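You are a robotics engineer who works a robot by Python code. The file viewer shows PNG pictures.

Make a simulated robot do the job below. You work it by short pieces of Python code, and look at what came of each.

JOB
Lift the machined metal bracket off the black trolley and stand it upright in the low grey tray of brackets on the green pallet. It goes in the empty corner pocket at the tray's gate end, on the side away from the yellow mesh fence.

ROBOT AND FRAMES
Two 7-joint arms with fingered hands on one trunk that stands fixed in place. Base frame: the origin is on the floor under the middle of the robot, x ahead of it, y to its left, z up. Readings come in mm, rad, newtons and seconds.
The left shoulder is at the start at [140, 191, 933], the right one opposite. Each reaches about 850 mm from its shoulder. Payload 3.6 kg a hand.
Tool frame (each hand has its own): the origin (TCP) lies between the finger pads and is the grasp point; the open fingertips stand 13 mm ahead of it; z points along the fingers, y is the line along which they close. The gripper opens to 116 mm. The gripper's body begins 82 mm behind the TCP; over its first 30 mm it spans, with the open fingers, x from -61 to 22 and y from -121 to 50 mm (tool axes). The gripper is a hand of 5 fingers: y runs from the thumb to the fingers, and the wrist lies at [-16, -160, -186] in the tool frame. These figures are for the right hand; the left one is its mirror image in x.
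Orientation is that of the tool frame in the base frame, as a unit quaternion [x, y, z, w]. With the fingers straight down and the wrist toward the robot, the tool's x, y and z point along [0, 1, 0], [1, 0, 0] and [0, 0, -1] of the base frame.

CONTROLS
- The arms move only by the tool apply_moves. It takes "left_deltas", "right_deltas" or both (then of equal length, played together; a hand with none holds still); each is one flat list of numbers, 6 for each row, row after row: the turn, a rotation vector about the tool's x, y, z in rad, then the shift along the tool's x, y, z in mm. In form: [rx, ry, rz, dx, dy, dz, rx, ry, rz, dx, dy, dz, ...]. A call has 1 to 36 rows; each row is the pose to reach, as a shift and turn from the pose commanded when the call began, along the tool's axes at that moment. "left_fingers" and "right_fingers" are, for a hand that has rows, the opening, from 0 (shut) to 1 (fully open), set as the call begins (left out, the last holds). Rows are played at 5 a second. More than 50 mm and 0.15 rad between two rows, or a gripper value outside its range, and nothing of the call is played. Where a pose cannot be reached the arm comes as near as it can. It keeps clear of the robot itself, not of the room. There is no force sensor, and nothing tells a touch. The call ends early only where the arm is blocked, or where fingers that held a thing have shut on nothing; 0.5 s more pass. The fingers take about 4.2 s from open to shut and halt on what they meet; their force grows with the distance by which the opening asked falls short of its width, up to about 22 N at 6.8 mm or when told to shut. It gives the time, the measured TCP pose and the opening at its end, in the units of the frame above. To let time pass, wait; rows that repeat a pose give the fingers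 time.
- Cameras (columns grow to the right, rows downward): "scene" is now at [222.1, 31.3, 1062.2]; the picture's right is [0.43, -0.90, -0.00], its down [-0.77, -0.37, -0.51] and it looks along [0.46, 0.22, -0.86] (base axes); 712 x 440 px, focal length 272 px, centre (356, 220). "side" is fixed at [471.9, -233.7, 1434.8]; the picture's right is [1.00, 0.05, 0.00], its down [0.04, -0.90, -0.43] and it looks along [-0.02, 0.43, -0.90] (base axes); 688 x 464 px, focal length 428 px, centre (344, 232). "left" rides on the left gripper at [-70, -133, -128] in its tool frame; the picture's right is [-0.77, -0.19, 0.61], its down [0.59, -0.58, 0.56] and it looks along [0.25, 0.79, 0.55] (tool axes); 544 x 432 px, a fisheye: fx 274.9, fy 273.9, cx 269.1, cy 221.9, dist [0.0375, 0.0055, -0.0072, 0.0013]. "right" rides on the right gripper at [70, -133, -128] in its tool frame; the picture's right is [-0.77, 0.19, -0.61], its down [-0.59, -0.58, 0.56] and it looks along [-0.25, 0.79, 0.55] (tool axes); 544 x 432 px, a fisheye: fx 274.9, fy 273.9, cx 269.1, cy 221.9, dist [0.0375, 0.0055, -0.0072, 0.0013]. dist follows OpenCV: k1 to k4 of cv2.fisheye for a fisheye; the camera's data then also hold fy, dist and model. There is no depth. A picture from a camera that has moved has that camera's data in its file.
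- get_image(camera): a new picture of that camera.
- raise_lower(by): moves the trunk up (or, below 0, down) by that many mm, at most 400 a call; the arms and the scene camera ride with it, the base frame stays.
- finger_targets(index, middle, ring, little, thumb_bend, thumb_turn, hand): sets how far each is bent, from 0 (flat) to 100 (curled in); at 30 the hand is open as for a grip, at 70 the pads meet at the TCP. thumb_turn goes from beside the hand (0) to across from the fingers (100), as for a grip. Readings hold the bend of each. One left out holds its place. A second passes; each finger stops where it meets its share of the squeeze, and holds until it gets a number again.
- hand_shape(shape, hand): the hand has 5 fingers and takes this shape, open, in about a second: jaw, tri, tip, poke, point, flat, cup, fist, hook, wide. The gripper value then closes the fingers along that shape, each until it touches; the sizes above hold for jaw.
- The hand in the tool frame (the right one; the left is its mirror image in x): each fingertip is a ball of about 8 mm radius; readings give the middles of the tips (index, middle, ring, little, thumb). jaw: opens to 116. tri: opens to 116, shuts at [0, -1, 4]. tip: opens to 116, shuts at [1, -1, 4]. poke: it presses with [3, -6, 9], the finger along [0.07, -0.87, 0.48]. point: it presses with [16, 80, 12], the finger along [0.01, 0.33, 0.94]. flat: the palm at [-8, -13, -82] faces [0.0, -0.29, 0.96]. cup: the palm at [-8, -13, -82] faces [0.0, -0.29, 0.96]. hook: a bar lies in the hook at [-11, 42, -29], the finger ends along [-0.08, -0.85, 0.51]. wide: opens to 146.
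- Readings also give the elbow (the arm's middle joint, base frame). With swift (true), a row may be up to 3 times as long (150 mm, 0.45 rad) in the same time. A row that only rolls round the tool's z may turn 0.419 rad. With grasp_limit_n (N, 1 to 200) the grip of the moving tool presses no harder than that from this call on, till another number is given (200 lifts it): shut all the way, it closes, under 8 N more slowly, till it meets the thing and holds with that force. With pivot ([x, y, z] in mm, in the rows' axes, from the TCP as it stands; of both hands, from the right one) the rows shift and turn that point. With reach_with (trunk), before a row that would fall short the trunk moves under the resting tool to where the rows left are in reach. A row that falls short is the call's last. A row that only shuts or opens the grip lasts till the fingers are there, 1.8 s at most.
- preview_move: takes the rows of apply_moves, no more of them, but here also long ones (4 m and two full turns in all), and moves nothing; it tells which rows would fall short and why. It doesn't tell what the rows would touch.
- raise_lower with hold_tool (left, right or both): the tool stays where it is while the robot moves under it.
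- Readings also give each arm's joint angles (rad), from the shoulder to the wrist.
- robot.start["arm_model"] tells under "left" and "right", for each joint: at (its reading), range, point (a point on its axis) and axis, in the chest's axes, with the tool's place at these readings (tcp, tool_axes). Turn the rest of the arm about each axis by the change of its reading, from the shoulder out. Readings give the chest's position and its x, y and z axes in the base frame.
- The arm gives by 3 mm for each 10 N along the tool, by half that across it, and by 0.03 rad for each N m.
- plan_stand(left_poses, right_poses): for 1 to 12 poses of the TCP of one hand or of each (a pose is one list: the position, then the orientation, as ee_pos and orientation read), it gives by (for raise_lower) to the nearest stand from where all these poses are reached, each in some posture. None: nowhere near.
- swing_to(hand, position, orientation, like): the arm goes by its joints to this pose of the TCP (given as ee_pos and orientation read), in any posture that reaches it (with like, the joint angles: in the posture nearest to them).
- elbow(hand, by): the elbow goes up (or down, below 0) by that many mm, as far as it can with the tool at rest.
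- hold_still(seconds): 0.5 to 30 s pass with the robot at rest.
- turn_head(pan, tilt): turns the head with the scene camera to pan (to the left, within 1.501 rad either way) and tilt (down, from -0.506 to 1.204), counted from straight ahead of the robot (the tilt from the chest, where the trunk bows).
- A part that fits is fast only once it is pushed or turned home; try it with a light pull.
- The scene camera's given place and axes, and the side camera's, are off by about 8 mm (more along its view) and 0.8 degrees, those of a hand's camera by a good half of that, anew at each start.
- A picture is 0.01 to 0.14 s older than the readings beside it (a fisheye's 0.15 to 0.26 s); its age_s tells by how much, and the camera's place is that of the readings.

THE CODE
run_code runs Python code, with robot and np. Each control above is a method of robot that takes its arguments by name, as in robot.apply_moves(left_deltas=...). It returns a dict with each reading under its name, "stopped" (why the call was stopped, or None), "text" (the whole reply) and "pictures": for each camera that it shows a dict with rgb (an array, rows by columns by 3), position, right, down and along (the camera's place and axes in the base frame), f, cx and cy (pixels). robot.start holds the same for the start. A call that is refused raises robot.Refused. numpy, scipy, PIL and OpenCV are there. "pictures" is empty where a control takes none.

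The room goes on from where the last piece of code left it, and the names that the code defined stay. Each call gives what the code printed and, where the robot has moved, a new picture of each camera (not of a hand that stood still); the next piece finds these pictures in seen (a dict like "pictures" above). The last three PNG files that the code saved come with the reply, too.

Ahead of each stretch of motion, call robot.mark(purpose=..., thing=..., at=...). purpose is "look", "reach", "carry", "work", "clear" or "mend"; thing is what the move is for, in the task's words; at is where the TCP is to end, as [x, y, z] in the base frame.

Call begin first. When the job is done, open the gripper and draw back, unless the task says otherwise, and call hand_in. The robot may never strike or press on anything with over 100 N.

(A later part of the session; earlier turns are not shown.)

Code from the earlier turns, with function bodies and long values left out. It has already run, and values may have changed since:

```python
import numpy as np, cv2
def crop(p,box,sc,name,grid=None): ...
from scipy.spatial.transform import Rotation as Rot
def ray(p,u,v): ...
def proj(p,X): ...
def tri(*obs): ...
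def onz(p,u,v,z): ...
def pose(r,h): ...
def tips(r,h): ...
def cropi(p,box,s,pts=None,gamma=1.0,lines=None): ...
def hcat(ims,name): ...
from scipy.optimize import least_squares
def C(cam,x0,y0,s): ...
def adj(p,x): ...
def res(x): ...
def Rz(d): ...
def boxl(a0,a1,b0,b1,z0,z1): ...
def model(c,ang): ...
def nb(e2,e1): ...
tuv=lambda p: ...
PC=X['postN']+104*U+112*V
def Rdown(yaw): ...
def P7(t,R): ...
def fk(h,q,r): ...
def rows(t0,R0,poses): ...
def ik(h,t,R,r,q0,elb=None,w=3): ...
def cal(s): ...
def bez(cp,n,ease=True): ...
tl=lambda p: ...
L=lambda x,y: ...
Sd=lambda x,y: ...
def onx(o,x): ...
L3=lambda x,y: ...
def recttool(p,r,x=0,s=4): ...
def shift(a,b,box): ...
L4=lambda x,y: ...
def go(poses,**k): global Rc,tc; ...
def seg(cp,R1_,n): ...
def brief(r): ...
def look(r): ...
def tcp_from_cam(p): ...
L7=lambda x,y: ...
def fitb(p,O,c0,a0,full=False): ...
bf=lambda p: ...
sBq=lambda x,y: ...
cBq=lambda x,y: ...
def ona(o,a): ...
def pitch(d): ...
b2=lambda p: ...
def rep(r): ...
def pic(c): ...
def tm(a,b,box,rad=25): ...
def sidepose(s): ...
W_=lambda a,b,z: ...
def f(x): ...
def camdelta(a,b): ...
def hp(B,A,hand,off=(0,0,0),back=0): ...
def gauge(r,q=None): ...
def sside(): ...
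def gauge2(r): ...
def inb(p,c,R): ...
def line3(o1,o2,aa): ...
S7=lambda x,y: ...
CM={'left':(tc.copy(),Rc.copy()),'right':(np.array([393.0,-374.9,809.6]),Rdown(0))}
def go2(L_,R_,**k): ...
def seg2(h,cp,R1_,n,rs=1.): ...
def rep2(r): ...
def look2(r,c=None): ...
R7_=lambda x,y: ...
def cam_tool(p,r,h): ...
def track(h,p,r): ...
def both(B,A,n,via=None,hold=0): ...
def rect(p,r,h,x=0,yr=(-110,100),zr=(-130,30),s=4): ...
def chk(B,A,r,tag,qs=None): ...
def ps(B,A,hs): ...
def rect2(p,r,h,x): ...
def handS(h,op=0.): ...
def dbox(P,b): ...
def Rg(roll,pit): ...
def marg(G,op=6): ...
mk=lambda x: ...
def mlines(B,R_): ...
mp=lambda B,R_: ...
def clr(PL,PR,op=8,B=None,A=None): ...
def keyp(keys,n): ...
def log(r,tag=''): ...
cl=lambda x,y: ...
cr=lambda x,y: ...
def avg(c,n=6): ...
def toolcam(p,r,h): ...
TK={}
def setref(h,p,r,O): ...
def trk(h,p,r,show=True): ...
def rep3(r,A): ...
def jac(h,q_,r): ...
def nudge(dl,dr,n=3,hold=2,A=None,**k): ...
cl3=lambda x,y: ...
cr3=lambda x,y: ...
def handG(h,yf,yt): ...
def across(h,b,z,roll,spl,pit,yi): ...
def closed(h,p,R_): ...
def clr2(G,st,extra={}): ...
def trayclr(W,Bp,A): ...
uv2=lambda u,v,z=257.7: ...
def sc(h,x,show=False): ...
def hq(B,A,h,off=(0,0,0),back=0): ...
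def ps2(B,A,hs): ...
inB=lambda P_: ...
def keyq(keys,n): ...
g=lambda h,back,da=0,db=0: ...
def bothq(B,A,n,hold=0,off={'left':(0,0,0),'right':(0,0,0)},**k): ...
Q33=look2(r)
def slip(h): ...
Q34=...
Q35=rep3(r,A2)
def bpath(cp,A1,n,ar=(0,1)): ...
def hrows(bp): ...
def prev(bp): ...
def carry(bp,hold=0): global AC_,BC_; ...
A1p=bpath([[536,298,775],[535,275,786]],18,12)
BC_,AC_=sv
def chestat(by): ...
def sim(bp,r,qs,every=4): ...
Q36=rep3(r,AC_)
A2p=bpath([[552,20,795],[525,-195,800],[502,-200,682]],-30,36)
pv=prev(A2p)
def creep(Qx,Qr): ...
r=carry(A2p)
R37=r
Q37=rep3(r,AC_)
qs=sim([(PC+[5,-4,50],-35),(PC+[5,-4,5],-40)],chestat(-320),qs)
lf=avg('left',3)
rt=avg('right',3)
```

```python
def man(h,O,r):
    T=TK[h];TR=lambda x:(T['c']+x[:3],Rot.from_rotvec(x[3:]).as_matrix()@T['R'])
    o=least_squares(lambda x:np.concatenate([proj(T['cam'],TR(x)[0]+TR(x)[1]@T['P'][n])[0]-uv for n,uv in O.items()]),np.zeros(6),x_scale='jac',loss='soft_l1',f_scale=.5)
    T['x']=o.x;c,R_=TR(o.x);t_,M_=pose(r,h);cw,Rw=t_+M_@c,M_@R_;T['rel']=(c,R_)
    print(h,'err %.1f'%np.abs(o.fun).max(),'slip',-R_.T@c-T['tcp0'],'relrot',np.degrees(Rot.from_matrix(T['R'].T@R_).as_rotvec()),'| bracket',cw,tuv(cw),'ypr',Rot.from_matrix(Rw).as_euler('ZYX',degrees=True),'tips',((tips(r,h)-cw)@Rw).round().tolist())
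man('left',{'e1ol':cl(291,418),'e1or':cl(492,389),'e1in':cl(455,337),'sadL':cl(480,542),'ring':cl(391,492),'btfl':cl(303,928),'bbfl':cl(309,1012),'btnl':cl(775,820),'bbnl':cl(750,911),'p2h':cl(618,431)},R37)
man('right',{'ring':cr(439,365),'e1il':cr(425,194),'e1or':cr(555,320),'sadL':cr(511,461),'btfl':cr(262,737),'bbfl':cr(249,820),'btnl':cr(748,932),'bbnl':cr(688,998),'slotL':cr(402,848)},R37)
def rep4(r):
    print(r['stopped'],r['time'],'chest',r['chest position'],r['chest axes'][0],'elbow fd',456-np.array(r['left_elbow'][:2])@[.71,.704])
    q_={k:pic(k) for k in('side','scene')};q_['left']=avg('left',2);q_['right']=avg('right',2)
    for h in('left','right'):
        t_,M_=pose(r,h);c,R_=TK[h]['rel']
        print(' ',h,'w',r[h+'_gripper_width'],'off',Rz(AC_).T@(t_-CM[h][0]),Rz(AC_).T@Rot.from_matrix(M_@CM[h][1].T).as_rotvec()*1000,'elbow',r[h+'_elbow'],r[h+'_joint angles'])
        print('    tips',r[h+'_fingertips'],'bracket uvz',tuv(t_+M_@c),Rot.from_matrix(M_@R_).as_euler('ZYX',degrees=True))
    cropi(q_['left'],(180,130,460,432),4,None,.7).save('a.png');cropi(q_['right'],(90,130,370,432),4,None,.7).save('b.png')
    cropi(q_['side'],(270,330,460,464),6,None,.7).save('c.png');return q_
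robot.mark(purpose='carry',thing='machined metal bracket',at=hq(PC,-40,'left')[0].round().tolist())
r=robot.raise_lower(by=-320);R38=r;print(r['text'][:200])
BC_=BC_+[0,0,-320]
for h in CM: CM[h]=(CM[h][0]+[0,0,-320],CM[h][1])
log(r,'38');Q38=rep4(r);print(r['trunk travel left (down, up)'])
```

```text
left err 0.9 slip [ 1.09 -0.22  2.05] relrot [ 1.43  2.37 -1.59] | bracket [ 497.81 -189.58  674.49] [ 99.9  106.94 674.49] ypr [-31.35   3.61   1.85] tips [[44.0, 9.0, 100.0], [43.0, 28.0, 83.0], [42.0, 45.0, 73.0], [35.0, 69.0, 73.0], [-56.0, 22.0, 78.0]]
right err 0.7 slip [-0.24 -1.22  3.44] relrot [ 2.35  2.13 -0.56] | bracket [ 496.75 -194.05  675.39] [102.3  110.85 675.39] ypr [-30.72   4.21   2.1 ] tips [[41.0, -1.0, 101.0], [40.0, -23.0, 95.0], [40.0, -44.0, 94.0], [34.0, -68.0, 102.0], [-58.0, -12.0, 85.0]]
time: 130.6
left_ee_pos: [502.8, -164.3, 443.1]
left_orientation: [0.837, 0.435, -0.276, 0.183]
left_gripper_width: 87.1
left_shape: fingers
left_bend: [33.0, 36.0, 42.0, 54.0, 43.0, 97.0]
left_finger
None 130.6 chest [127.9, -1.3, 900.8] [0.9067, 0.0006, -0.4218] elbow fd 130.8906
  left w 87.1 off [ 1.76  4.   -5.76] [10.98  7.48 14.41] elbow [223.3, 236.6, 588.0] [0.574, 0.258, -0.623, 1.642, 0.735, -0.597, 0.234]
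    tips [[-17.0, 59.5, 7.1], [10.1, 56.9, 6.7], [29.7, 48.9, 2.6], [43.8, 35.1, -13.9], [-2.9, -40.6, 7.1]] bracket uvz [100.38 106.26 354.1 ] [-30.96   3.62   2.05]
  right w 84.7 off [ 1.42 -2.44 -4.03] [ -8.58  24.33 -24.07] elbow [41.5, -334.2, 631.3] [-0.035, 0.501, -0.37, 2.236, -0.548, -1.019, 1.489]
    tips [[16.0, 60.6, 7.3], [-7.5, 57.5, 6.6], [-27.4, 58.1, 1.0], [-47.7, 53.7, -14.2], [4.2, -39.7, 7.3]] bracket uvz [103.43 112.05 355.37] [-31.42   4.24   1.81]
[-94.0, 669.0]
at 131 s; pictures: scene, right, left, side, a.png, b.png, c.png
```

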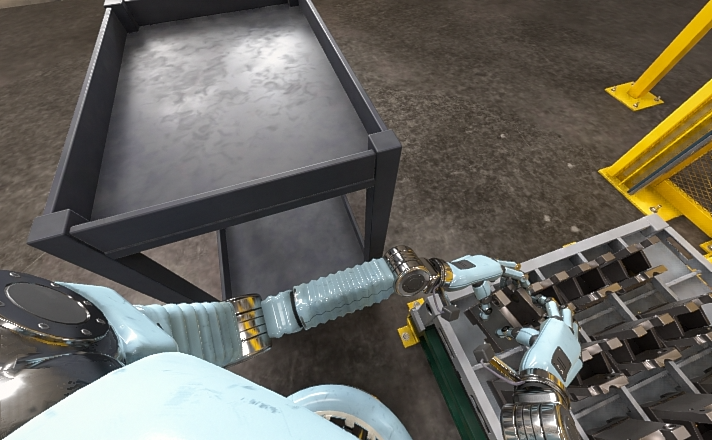

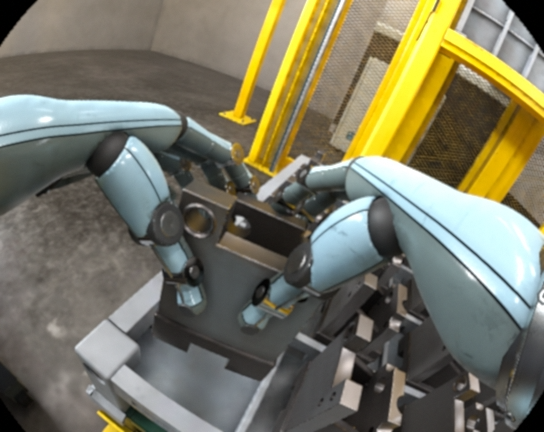

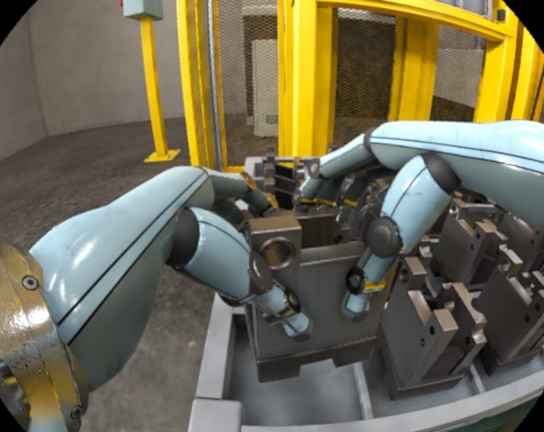

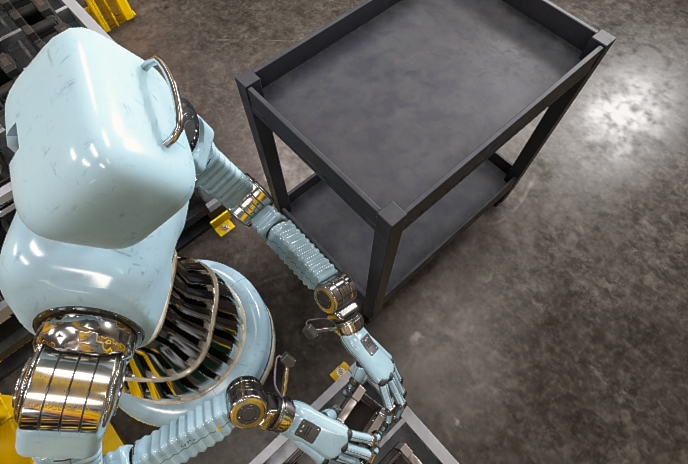

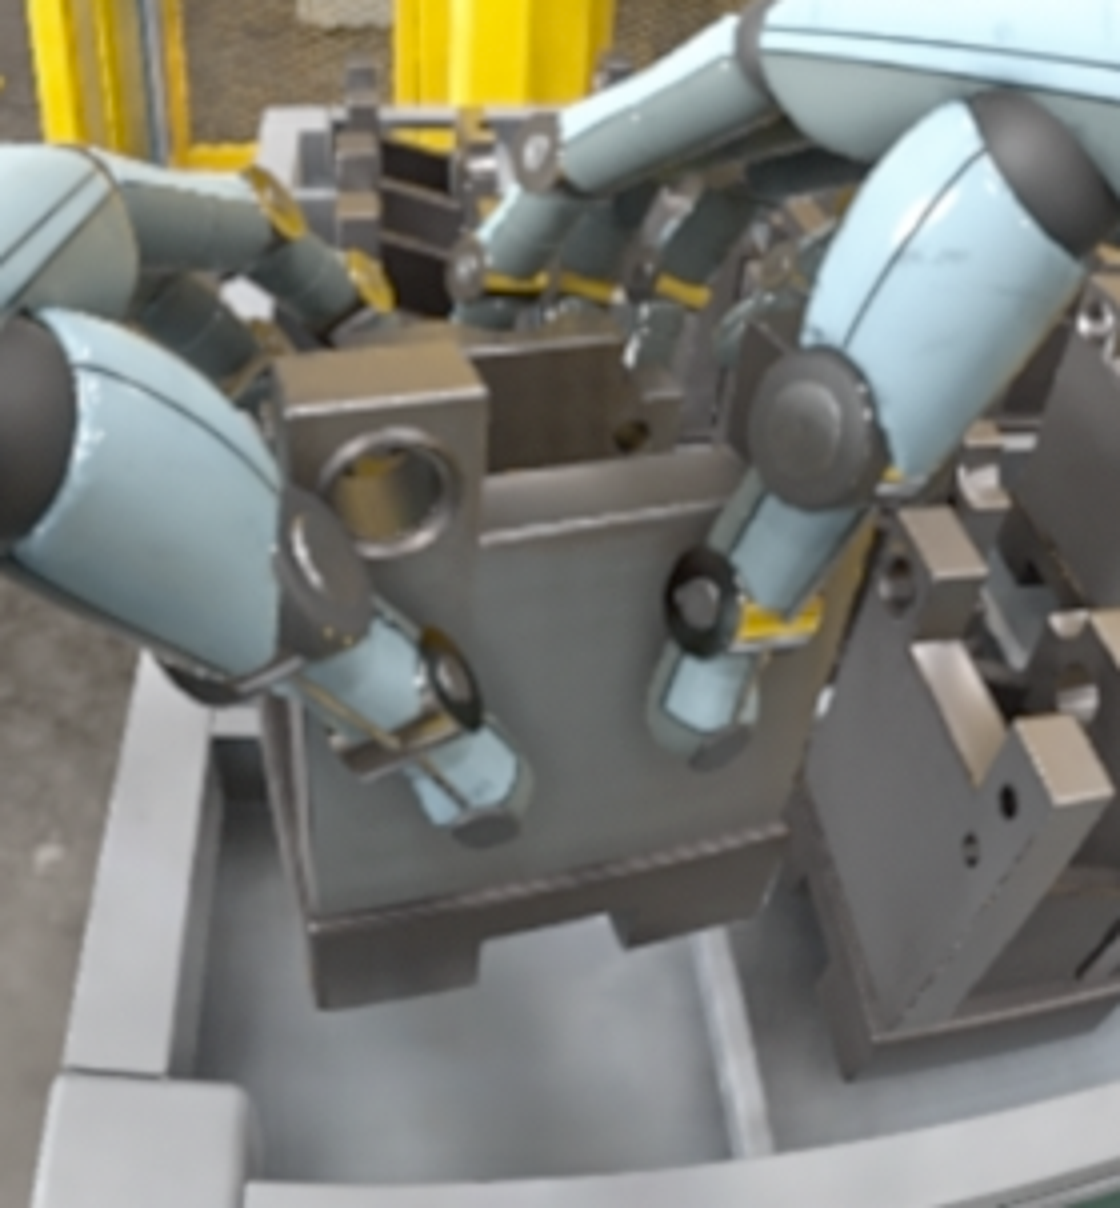

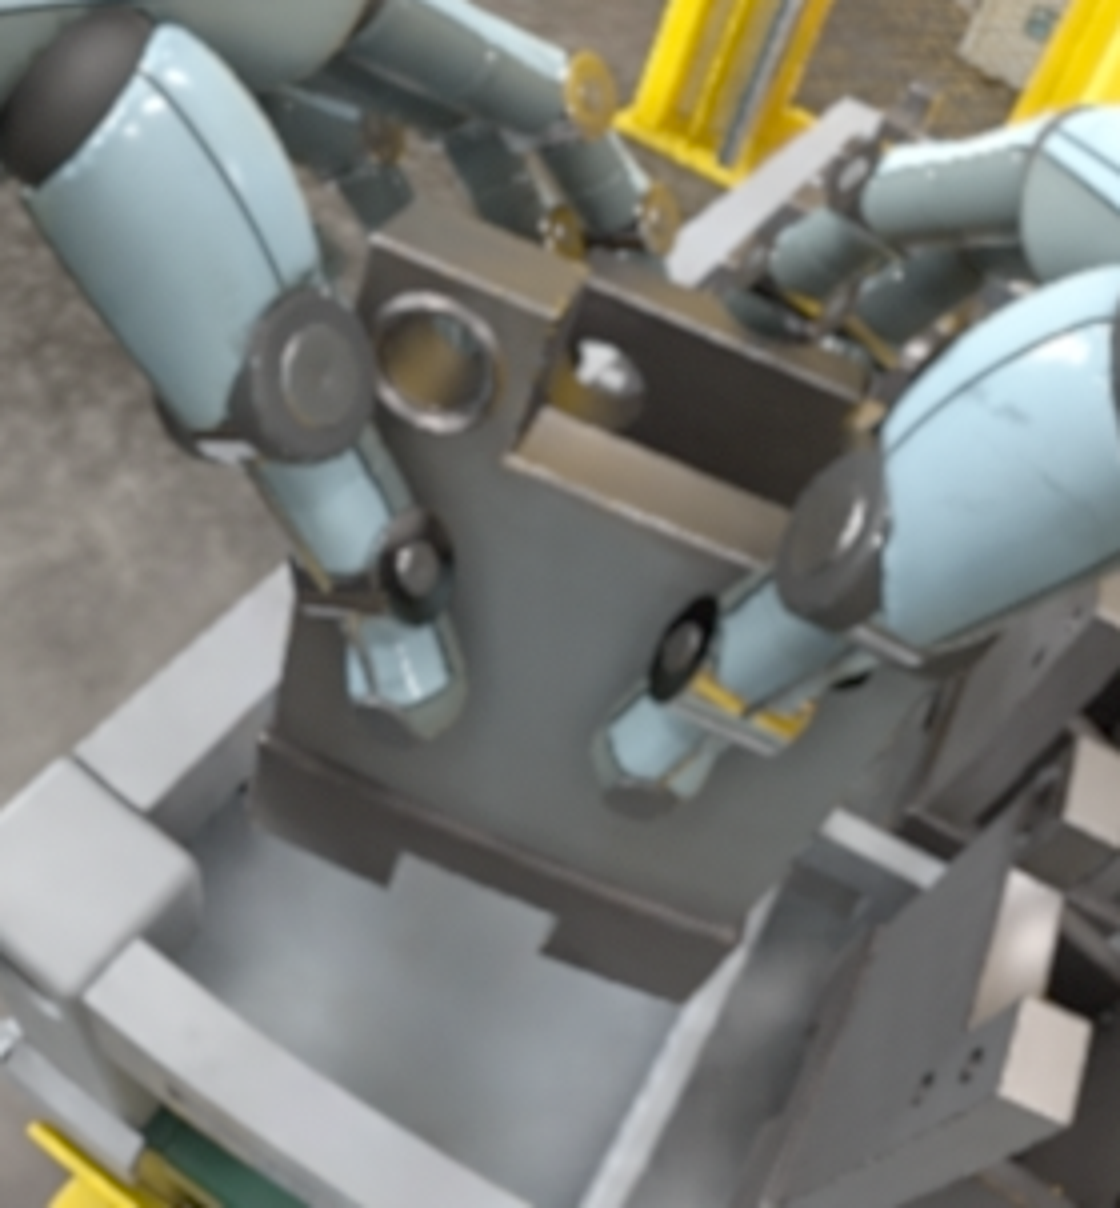

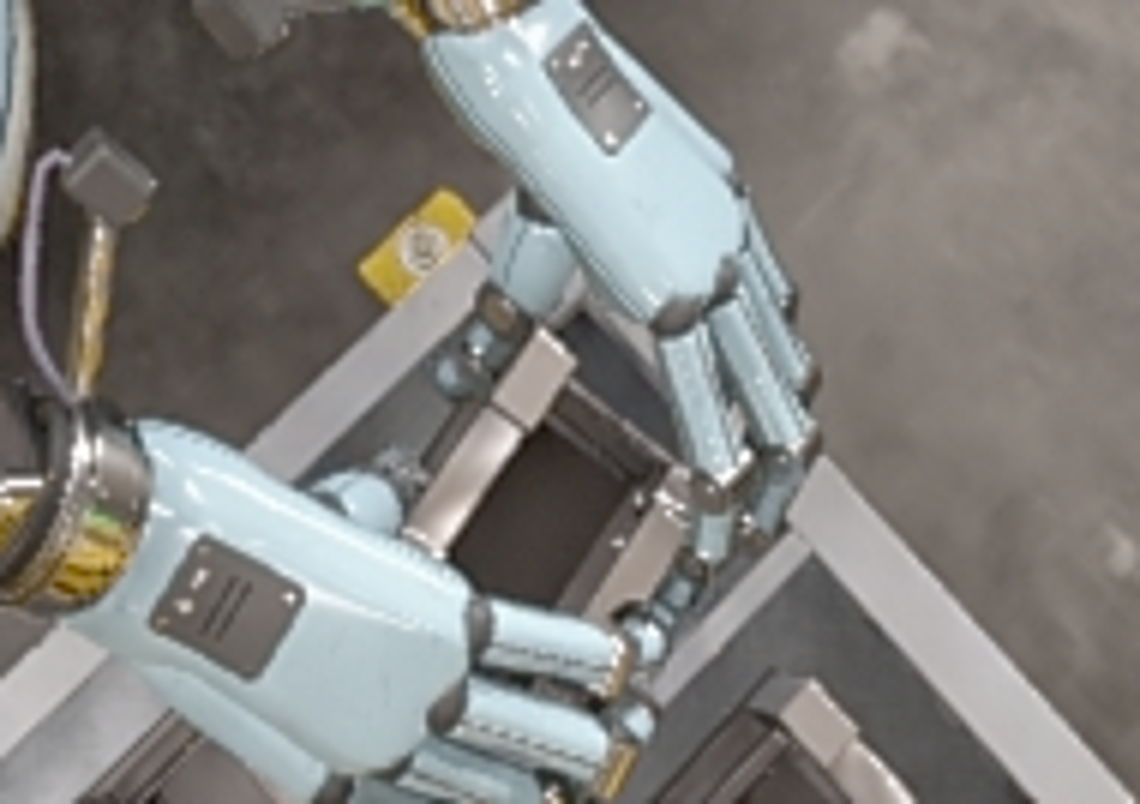

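```python
man('left',{'e1ol':cl(289,418),'e1or':cl(488,390),'e1in':cl(452,338),'sadL':cl(478,543),'ring':cl(388,492),'btfl':cl(310,928),'bbfl':cl(319,1011),'btnl':cl(787,823),'bbnl':cl(759,913),'p2h':cl(631,436)},R38)
man('right',{'ring':cr(434,362),'e1il':cr(420,191),'e1or':cr(551,317),'sadL':cr(507,460),'btfl':cr(262,737),'bbfl':cr(251,823),'btnl':cr(740,935),'bbnl':cr(679,1003),'slotL':cr(402,850)},R38)
for n,a,b in(('W ear corner',cl(1055,806),cr(1060,1124)),('W ear2',cl(1110,795),cr(1090,1023)),('W ear3',cl(1013,718),cr(999,1072)),('rim/post',cl(246,1183),cr(140,940)),('rim/post2',cl(165,1076),cr(143,809))):
    o=tri((Q38['left'],*a),(Q38['right'],*b));print(n,tuv(o[0]),o[1])
ln=[(uv2(*a),uv2(*b)) for a,b in(((25,26,296),(174,26,296)),((25,26,296),(25,183,296)),((174,26,296),(174,183,296)),((25,183,270),(174,183,270)),((25,26,257.7),(174,26,257.7)),((174,26,257.7),(174,183,257.7)),((50,0,298),(50,48,298)),((0,48,298),(50,48,298)),((55,224,402),(155,224,402)))]
cropi(Q38['left'],(180,200,460,432),4,None,.7,ln).save('a.png');cropi(Q38['right'],(70,230,390,432),4,None,.7,ln).save('b.png');cropi(Q38['side'],(270,330,460,464),6,None,.7,ln).save('c.png')
Bact=np.mean([pose(R38,h)[0]+pose(R38,h)[1]@TK[h]['rel'][0] for h in CM],0);dB=Rz(AC_).T@(Bact-BC_);print(dB)
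Bt=uv2(103,106,281)-Rz(-40)@dB;print(Bt)
C1=bpath([Bt],-40,14,(0,.85));print(prev(C1+[(Bt-[0,0,34],-40)])['text'][:400])
qs=sim(C1[3::3]+[(Bt-[0,0,30],-40)],R38,{h:np.array(R38[h+'_joint angles']) for h in CM},1)
```

```text
left err 1.4 slip [0.07 1.26 3.54] relrot [ 0.58  3.12 -2.95] | bracket [ 496.28 -191.63  352.79] [100.27 109.47 352.79] ypr [-32.33   4.38   1.12] tips [[42.0, 9.0, 103.0], [42.0, 31.0, 85.0], [36.0, 48.0, 75.0], [22.0, 70.0, 77.0], [-56.0, 22.0, 79.0]]
right err 2.0 slip [-1.25 -1.77  4.93] relrot [ 2.    2.96 -1.17] | bracket [ 496.34 -195.71  353.5 ] [103.18 112.32 353.5 ] ypr [-32.05   5.07   1.41] tips [[40.0, -1.0, 104.0], [38.0, -23.0, 97.0], [39.0, -44.0, 96.0], [34.0, -68.0, 103.0], [-59.0, -13.0, 86.0]]
W ear corner [100.84 285.65 325.85] [1.8, 1.8]
W ear2 [ 51.26 226.29 426.96] [10.0, 10.0]
W ear3 [ 63.67 220.83 411.99] [8.4, 8.4]
rim/post [ 30.29  49.59 274.86] [0.3, 0.3]
rim/post2 [ 58.75  26.22 282.22] [0.2, 0.2]
[-8.09  2.64 -8.85]
[ 505.18 -198.31  289.85]
every row is in reach
left fingertips at the last pose, as now bent (base frame): [[541.0, -219.0, 352.0], [555.0, -203.0, 335.0], [562.0, -185.0, 325.0], [567.0, -160.0, 328.0], [477.0, -142.0, 336.0]]
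right fingertips at the last pose, as now bent (base frame): [[535.0, -223.0, 353.0], [520.0, -239.0, 346.0], [506.0, -256.0, 344.0], [487.0, -271.0, 352.0], [453.0, -168.0, 341.0]]
[ 503. -200.  348.] -31 | 0 [ 0.61  0.29 -0.66  1.58  0.85 -0.54  0.16] e[236. 241. 592.] fd [118. 117.] | 0 [-0.04  0.47 -0.38  2.19 -0.61 -0.97  1.53] e[  39. -326.  629.]
[ 504. -199.  326.] -36 | 0 [ 0.69  0.31 -0.71  1.44  1.14 -0.5  -0.1 ] e[262. 243. 600.] fd [99. 98.] | 0 [-0.02  0.38 -0.4   2.1  -0.72 -0.98  1.59] e[  39. -299.  617.]
[ 505. -199.  304.] -40 | 0 [ 0.73  0.27 -0.69  1.29  1.36 -0.54 -0.37] e[272. 229. 602.] fd [102.  84.] | 0 [-0.01  0.31 -0.4   2.   -0.81 -0.98  1.67] e[  42. -278.  609.]
[ 505. -198.  291.] -40 | 0 [ 0.73  0.25 -0.67  1.22  1.42 -0.54 -0.47] e[271. 222. 600.] fd [107.  84.] | 0 [ 0.    0.3  -0.4   1.95 -0.84 -0.95  1.7 ] e[  44. -275.  607.]
[ 505. -198.  260.] -40 | 0 [ 0.73  0.17 -0.61  1.05  1.55 -0.56 -0.72] e[270. 200. 598.] fd [124.  83.] | 0 [ 0.02  0.28 -0.4   1.83 -0.9  -0.88  1.8 ] e[  50. -269.  604.]
at 131 s; pictures: scene, side, a.png, b.png, c.png
```

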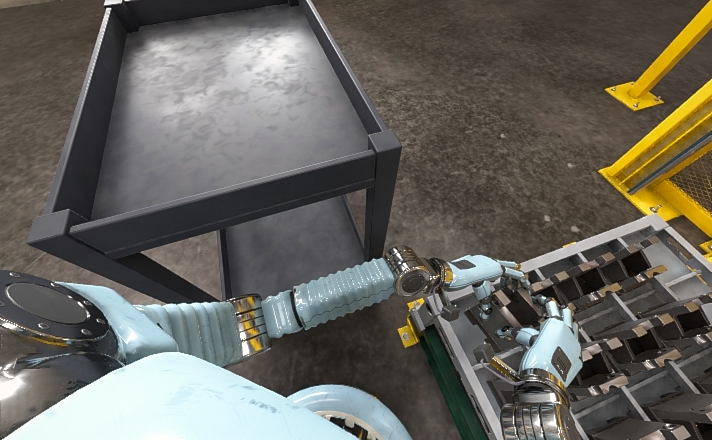

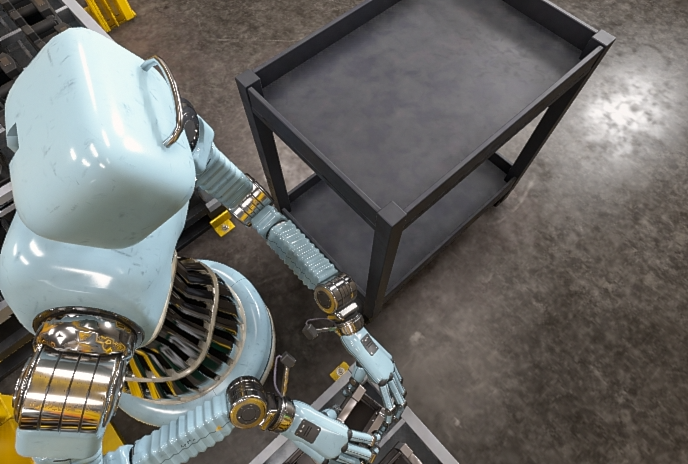

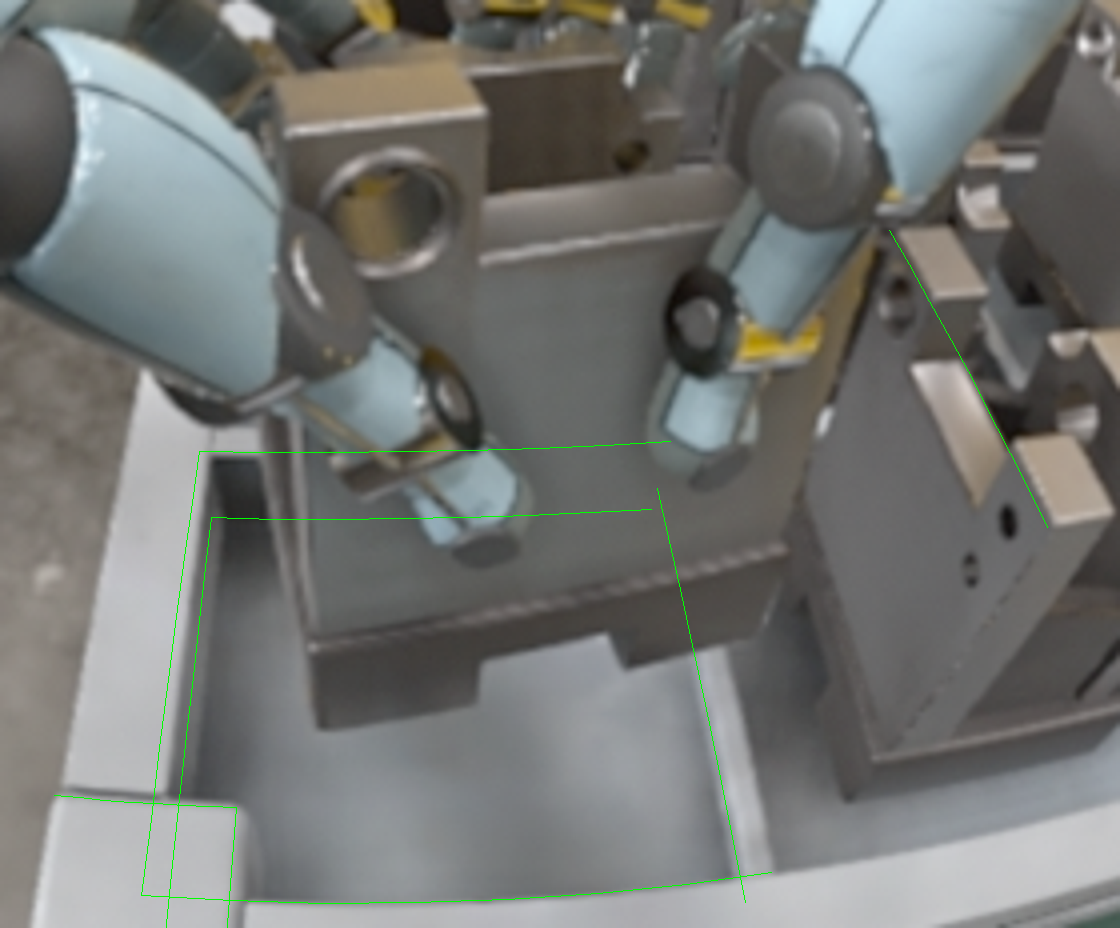

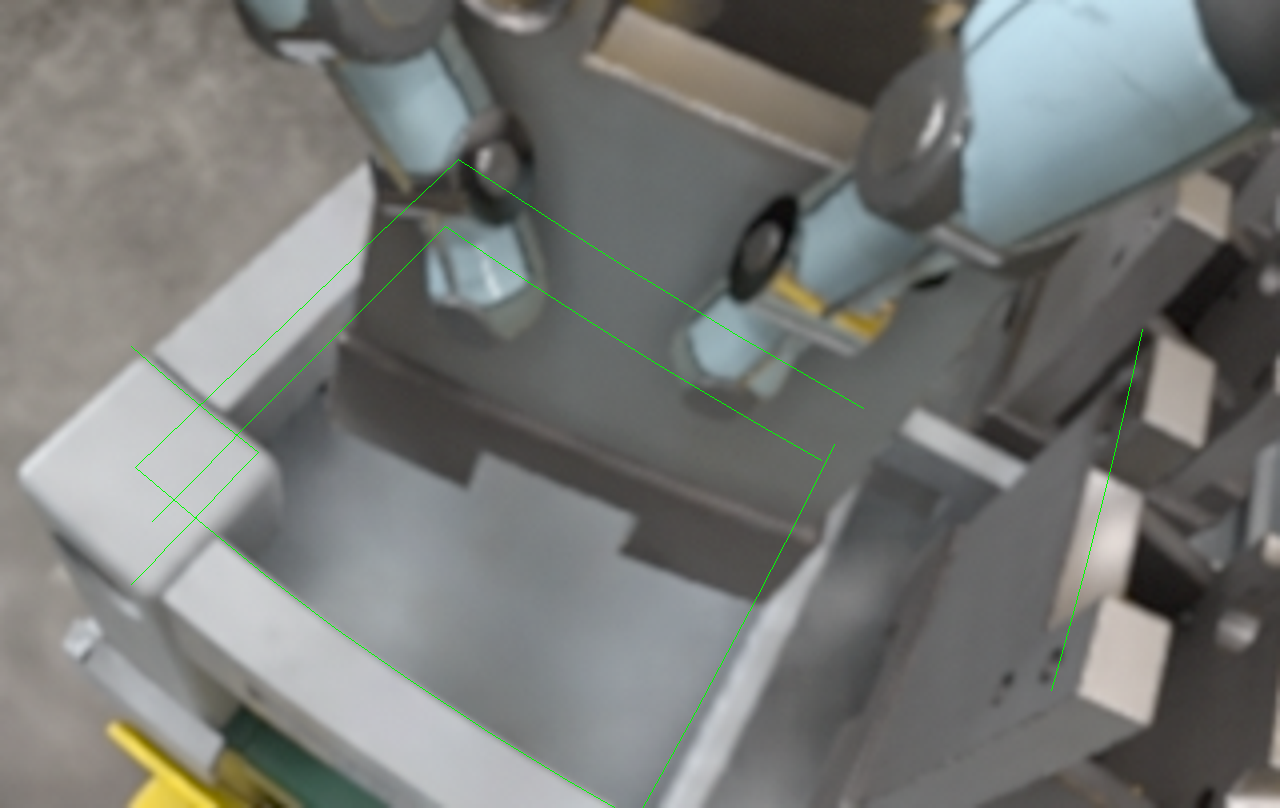

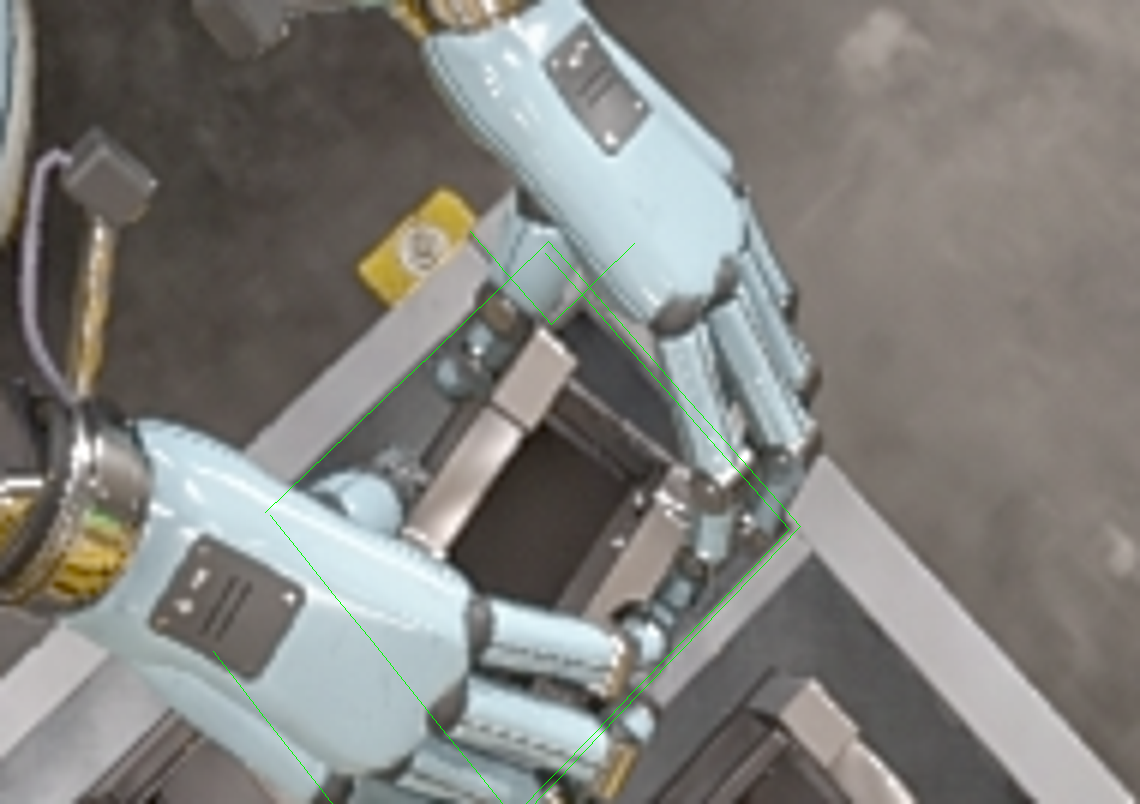

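```python
Bt=uv2(102,109,262)-Rz(-40)@dB;print(Bt)
C1=bpath([Bt],-40,14,(0,.85))
assert prev(C1)['text'].startswith('every row')
robot.mark(purpose='carry',thing='machined metal bracket',at=hq(Bt-[0,0,11],-40,'left')[0].round().tolist())
r=carry(C1);R39=r;log(r,'39');Q39=rep4(r)
```

```text
[ 502.35 -199.73  270.85]
None 133.7 chest [128.8, -1.5, 899.9] [0.9063, 0.0005, -0.4227] elbow fd 99.28320000000002
  left w 86.9 off [ 1.47  4.29 -2.51] [ 7.72 -1.29 17.33] elbow [281.6, 222.7, 604.8] [0.77, 0.258, -0.766, 1.122, 1.604, -0.447, -0.609]
    tips [[-17.0, 59.5, 7.1], [10.1, 56.9, 6.7], [30.6, 48.8, 3.1], [43.8, 35.1, -13.9], [-2.9, -40.6, 7.1]] bracket uvz [101.38 107.25 265.05] [-42.18   3.86   0.96]
  right w 84.9 off [ 1.4  -2.51 -4.48] [ -5.42  18.59 -21.25] elbow [41.7, -263.2, 607.1] [0.0, 0.262, -0.374, 1.876, -0.862, -0.899, 1.73]
    tips [[16.0, 60.6, 7.3], [-7.5, 57.5, 6.6], [-27.4, 58.1, 1.0], [-47.7, 53.7, -14.2], [4.2, -39.7, 7.3]] bracket uvz [103.64 110.32 262.04] [-41.87   4.75   1.61]
at 134 s; pictures: scene, right, left, side, a.png, b.png, c.png
```

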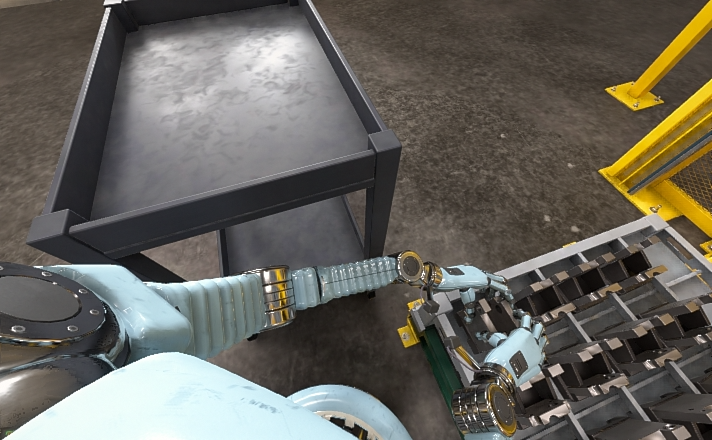

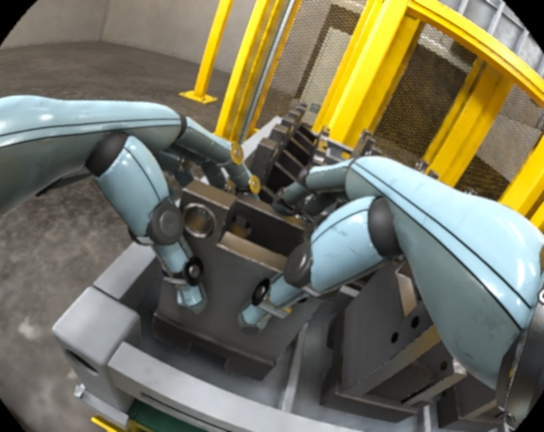

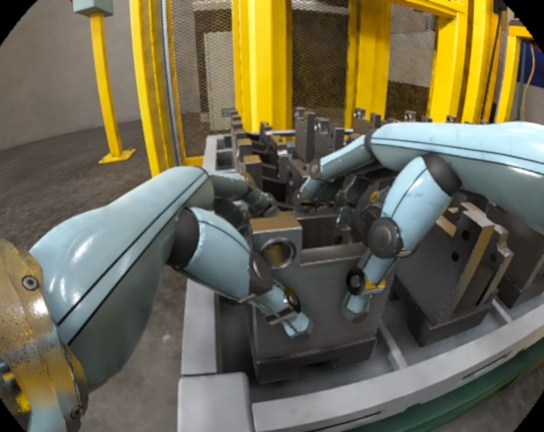

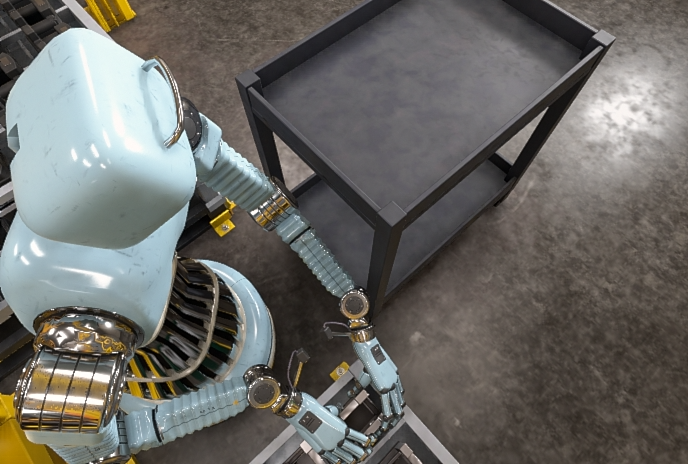

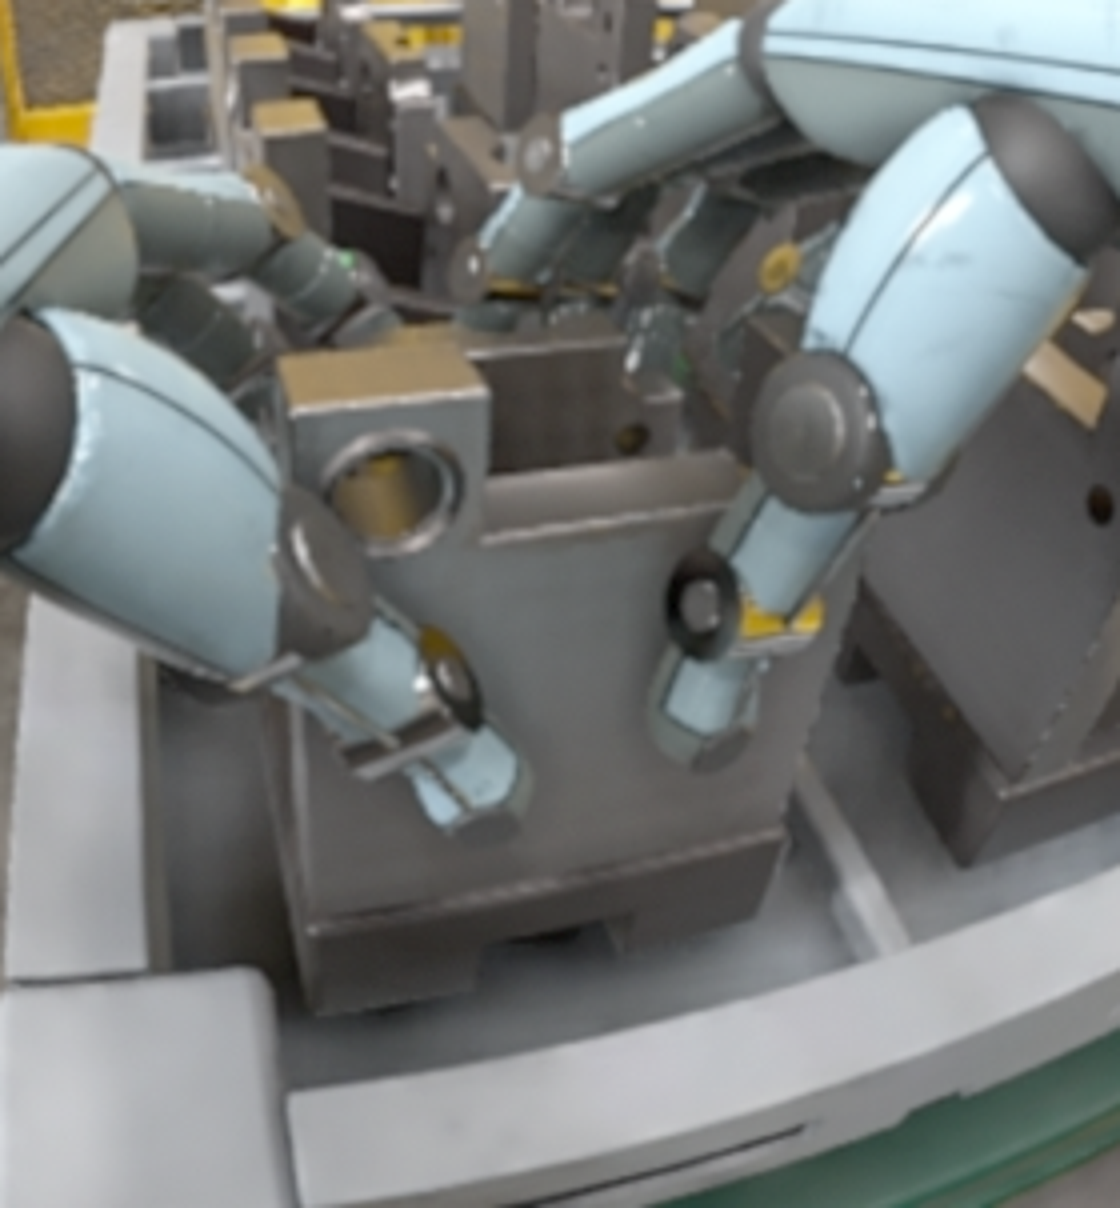

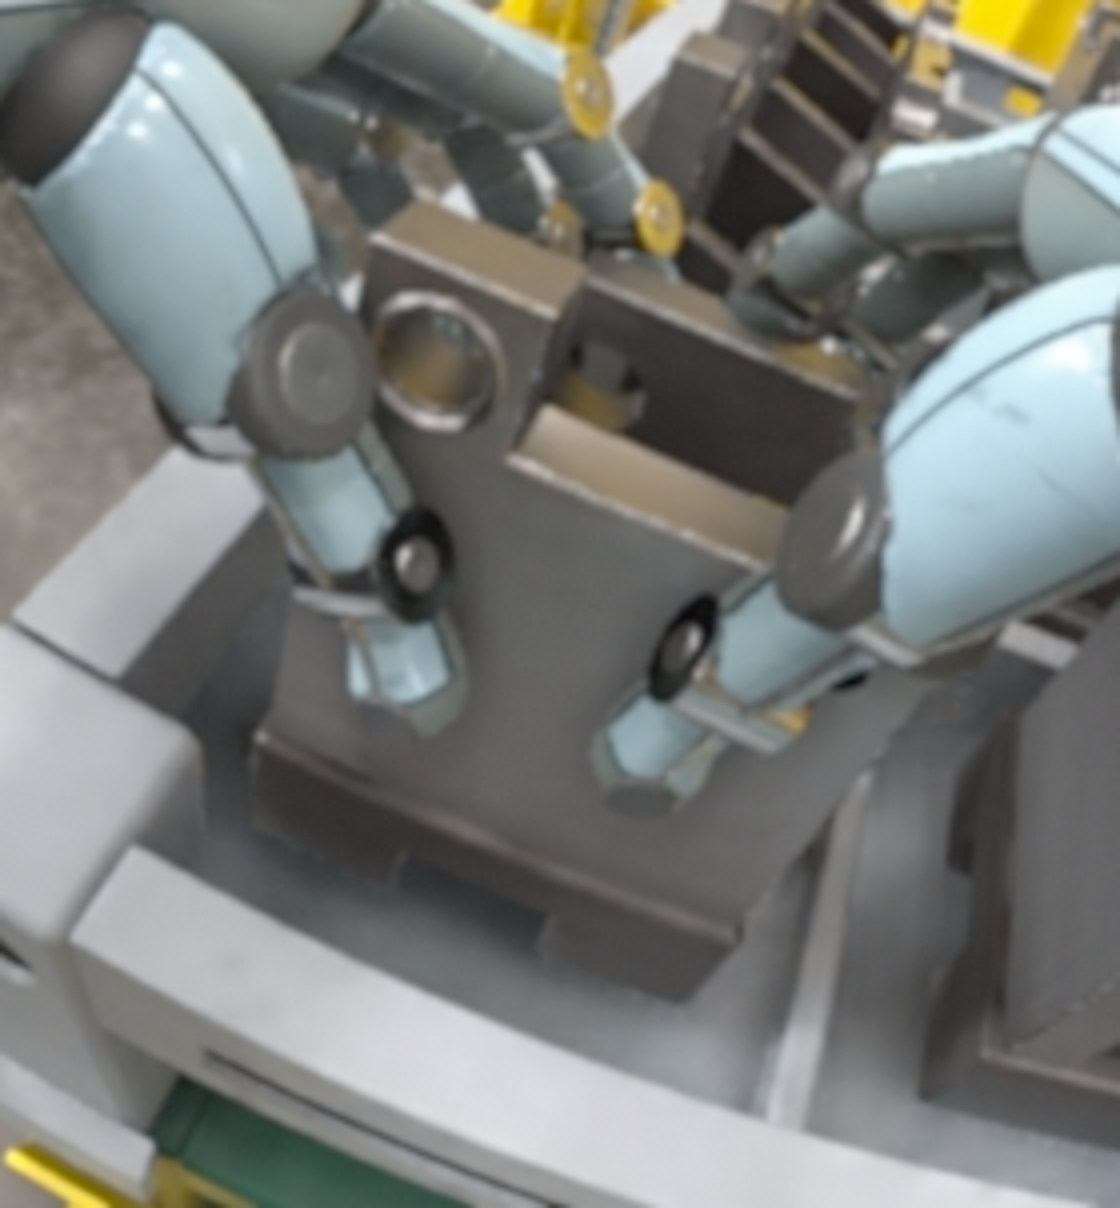

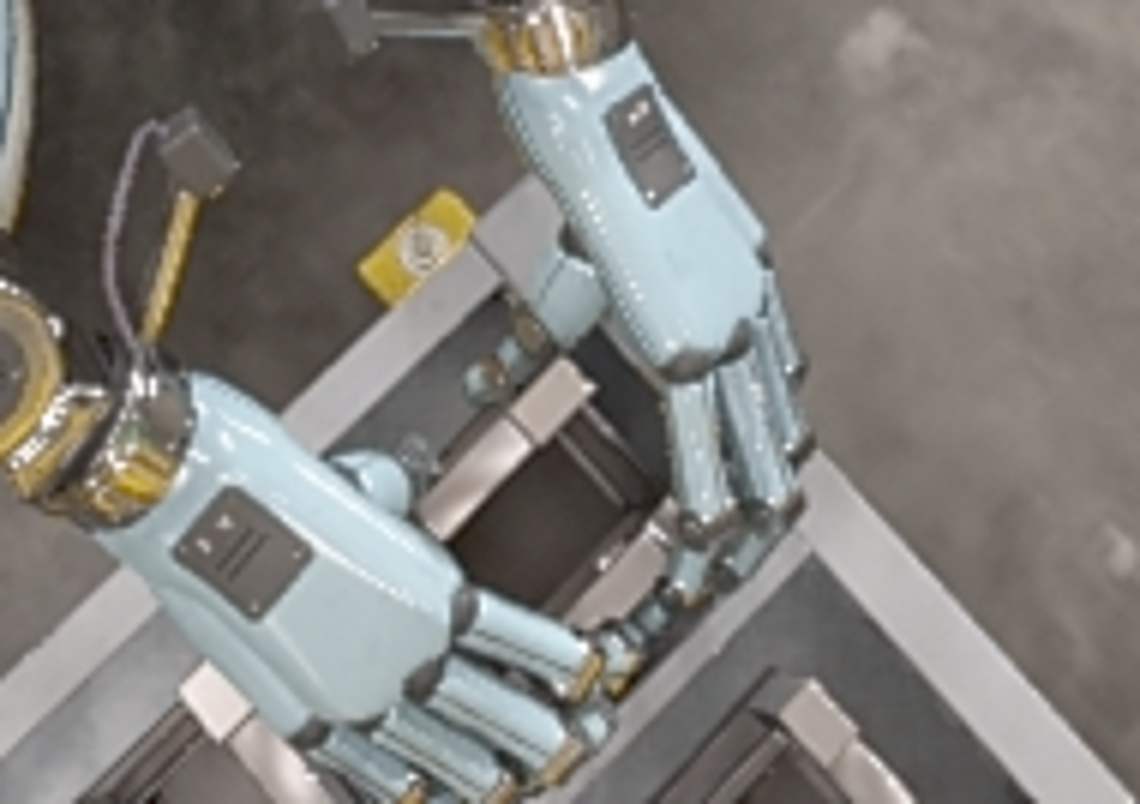

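```python
Bact=np.mean([pose(R39,h)[0]+pose(R39,h)[1]@TK[h]['rel'][0] for h in CM],0)
rv=Rz(-42)@np.radians([-0.8,-3.0,0]);o=[]
for h in('left','right'):
    s=[]
    for u in np.arange(1,7)/6:
        u=u*u*(3-2*u);D=Rot.from_rotvec(rv*u).as_matrix();s.append((Bact+D@(CM[h][0]-Bact)+[0,0,-11.5*u],D@CM[h][1]))
    o.append(s+[s[-1]])
r=go2(*o);R40=r;log(r,'40');Q40=rep4(r);print(r['chest axes'],R39['chest axes'])
```

```text
None 135.2 chest [126.8, 0.2, 901.6] [0.9075, 0.0007, -0.4201] elbow fd 123.46260000000001
  left w 86.8 off [3.19 5.15 3.7 ] [  4.62 -10.99  19.  ] elbow [264.5, 205.6, 597.8] [0.719, 0.195, -0.644, 1.033, 1.759, -0.517, -0.911]
    tips [[-17.5, 60.4, 6.1], [8.2, 57.5, 7.5], [29.8, 48.7, 3.9], [43.8, 35.1, -13.9], [-4.4, -41.0, 6.7]] bracket uvz [103.75 106.3  259.87] [-42.14   0.28   0.07]
  right w 84.9 off [ 0.5  -2.57  2.94] [ -2.42   2.34 -20.27] elbow [39.4, -251.1, 602.8] [0.002, 0.232, -0.403, 1.803, -1.023, -0.885, 1.829]
    tips [[16.0, 60.6, 7.3], [-7.5, 57.5, 6.6], [-27.4, 58.1, 1.0], [-47.7, 53.7, -14.2], [6.7, -38.8, 7.6]] bracket uvz [104.08 110.1  258.25] [-41.82   0.84   0.93]
[[0.9075, 0.0007, -0.4201], [-0.0005, 1.0, 0.0005], [0.4201, -0.0002, 0.9075]] [[0.9063, 0.0005, -0.4227], [0.0, 1.0, 0.0013], [0.4227, -0.0012, 0.9063]]
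at 136 s; pictures: scene, right, left, side, a.png, b.png, c.png
```

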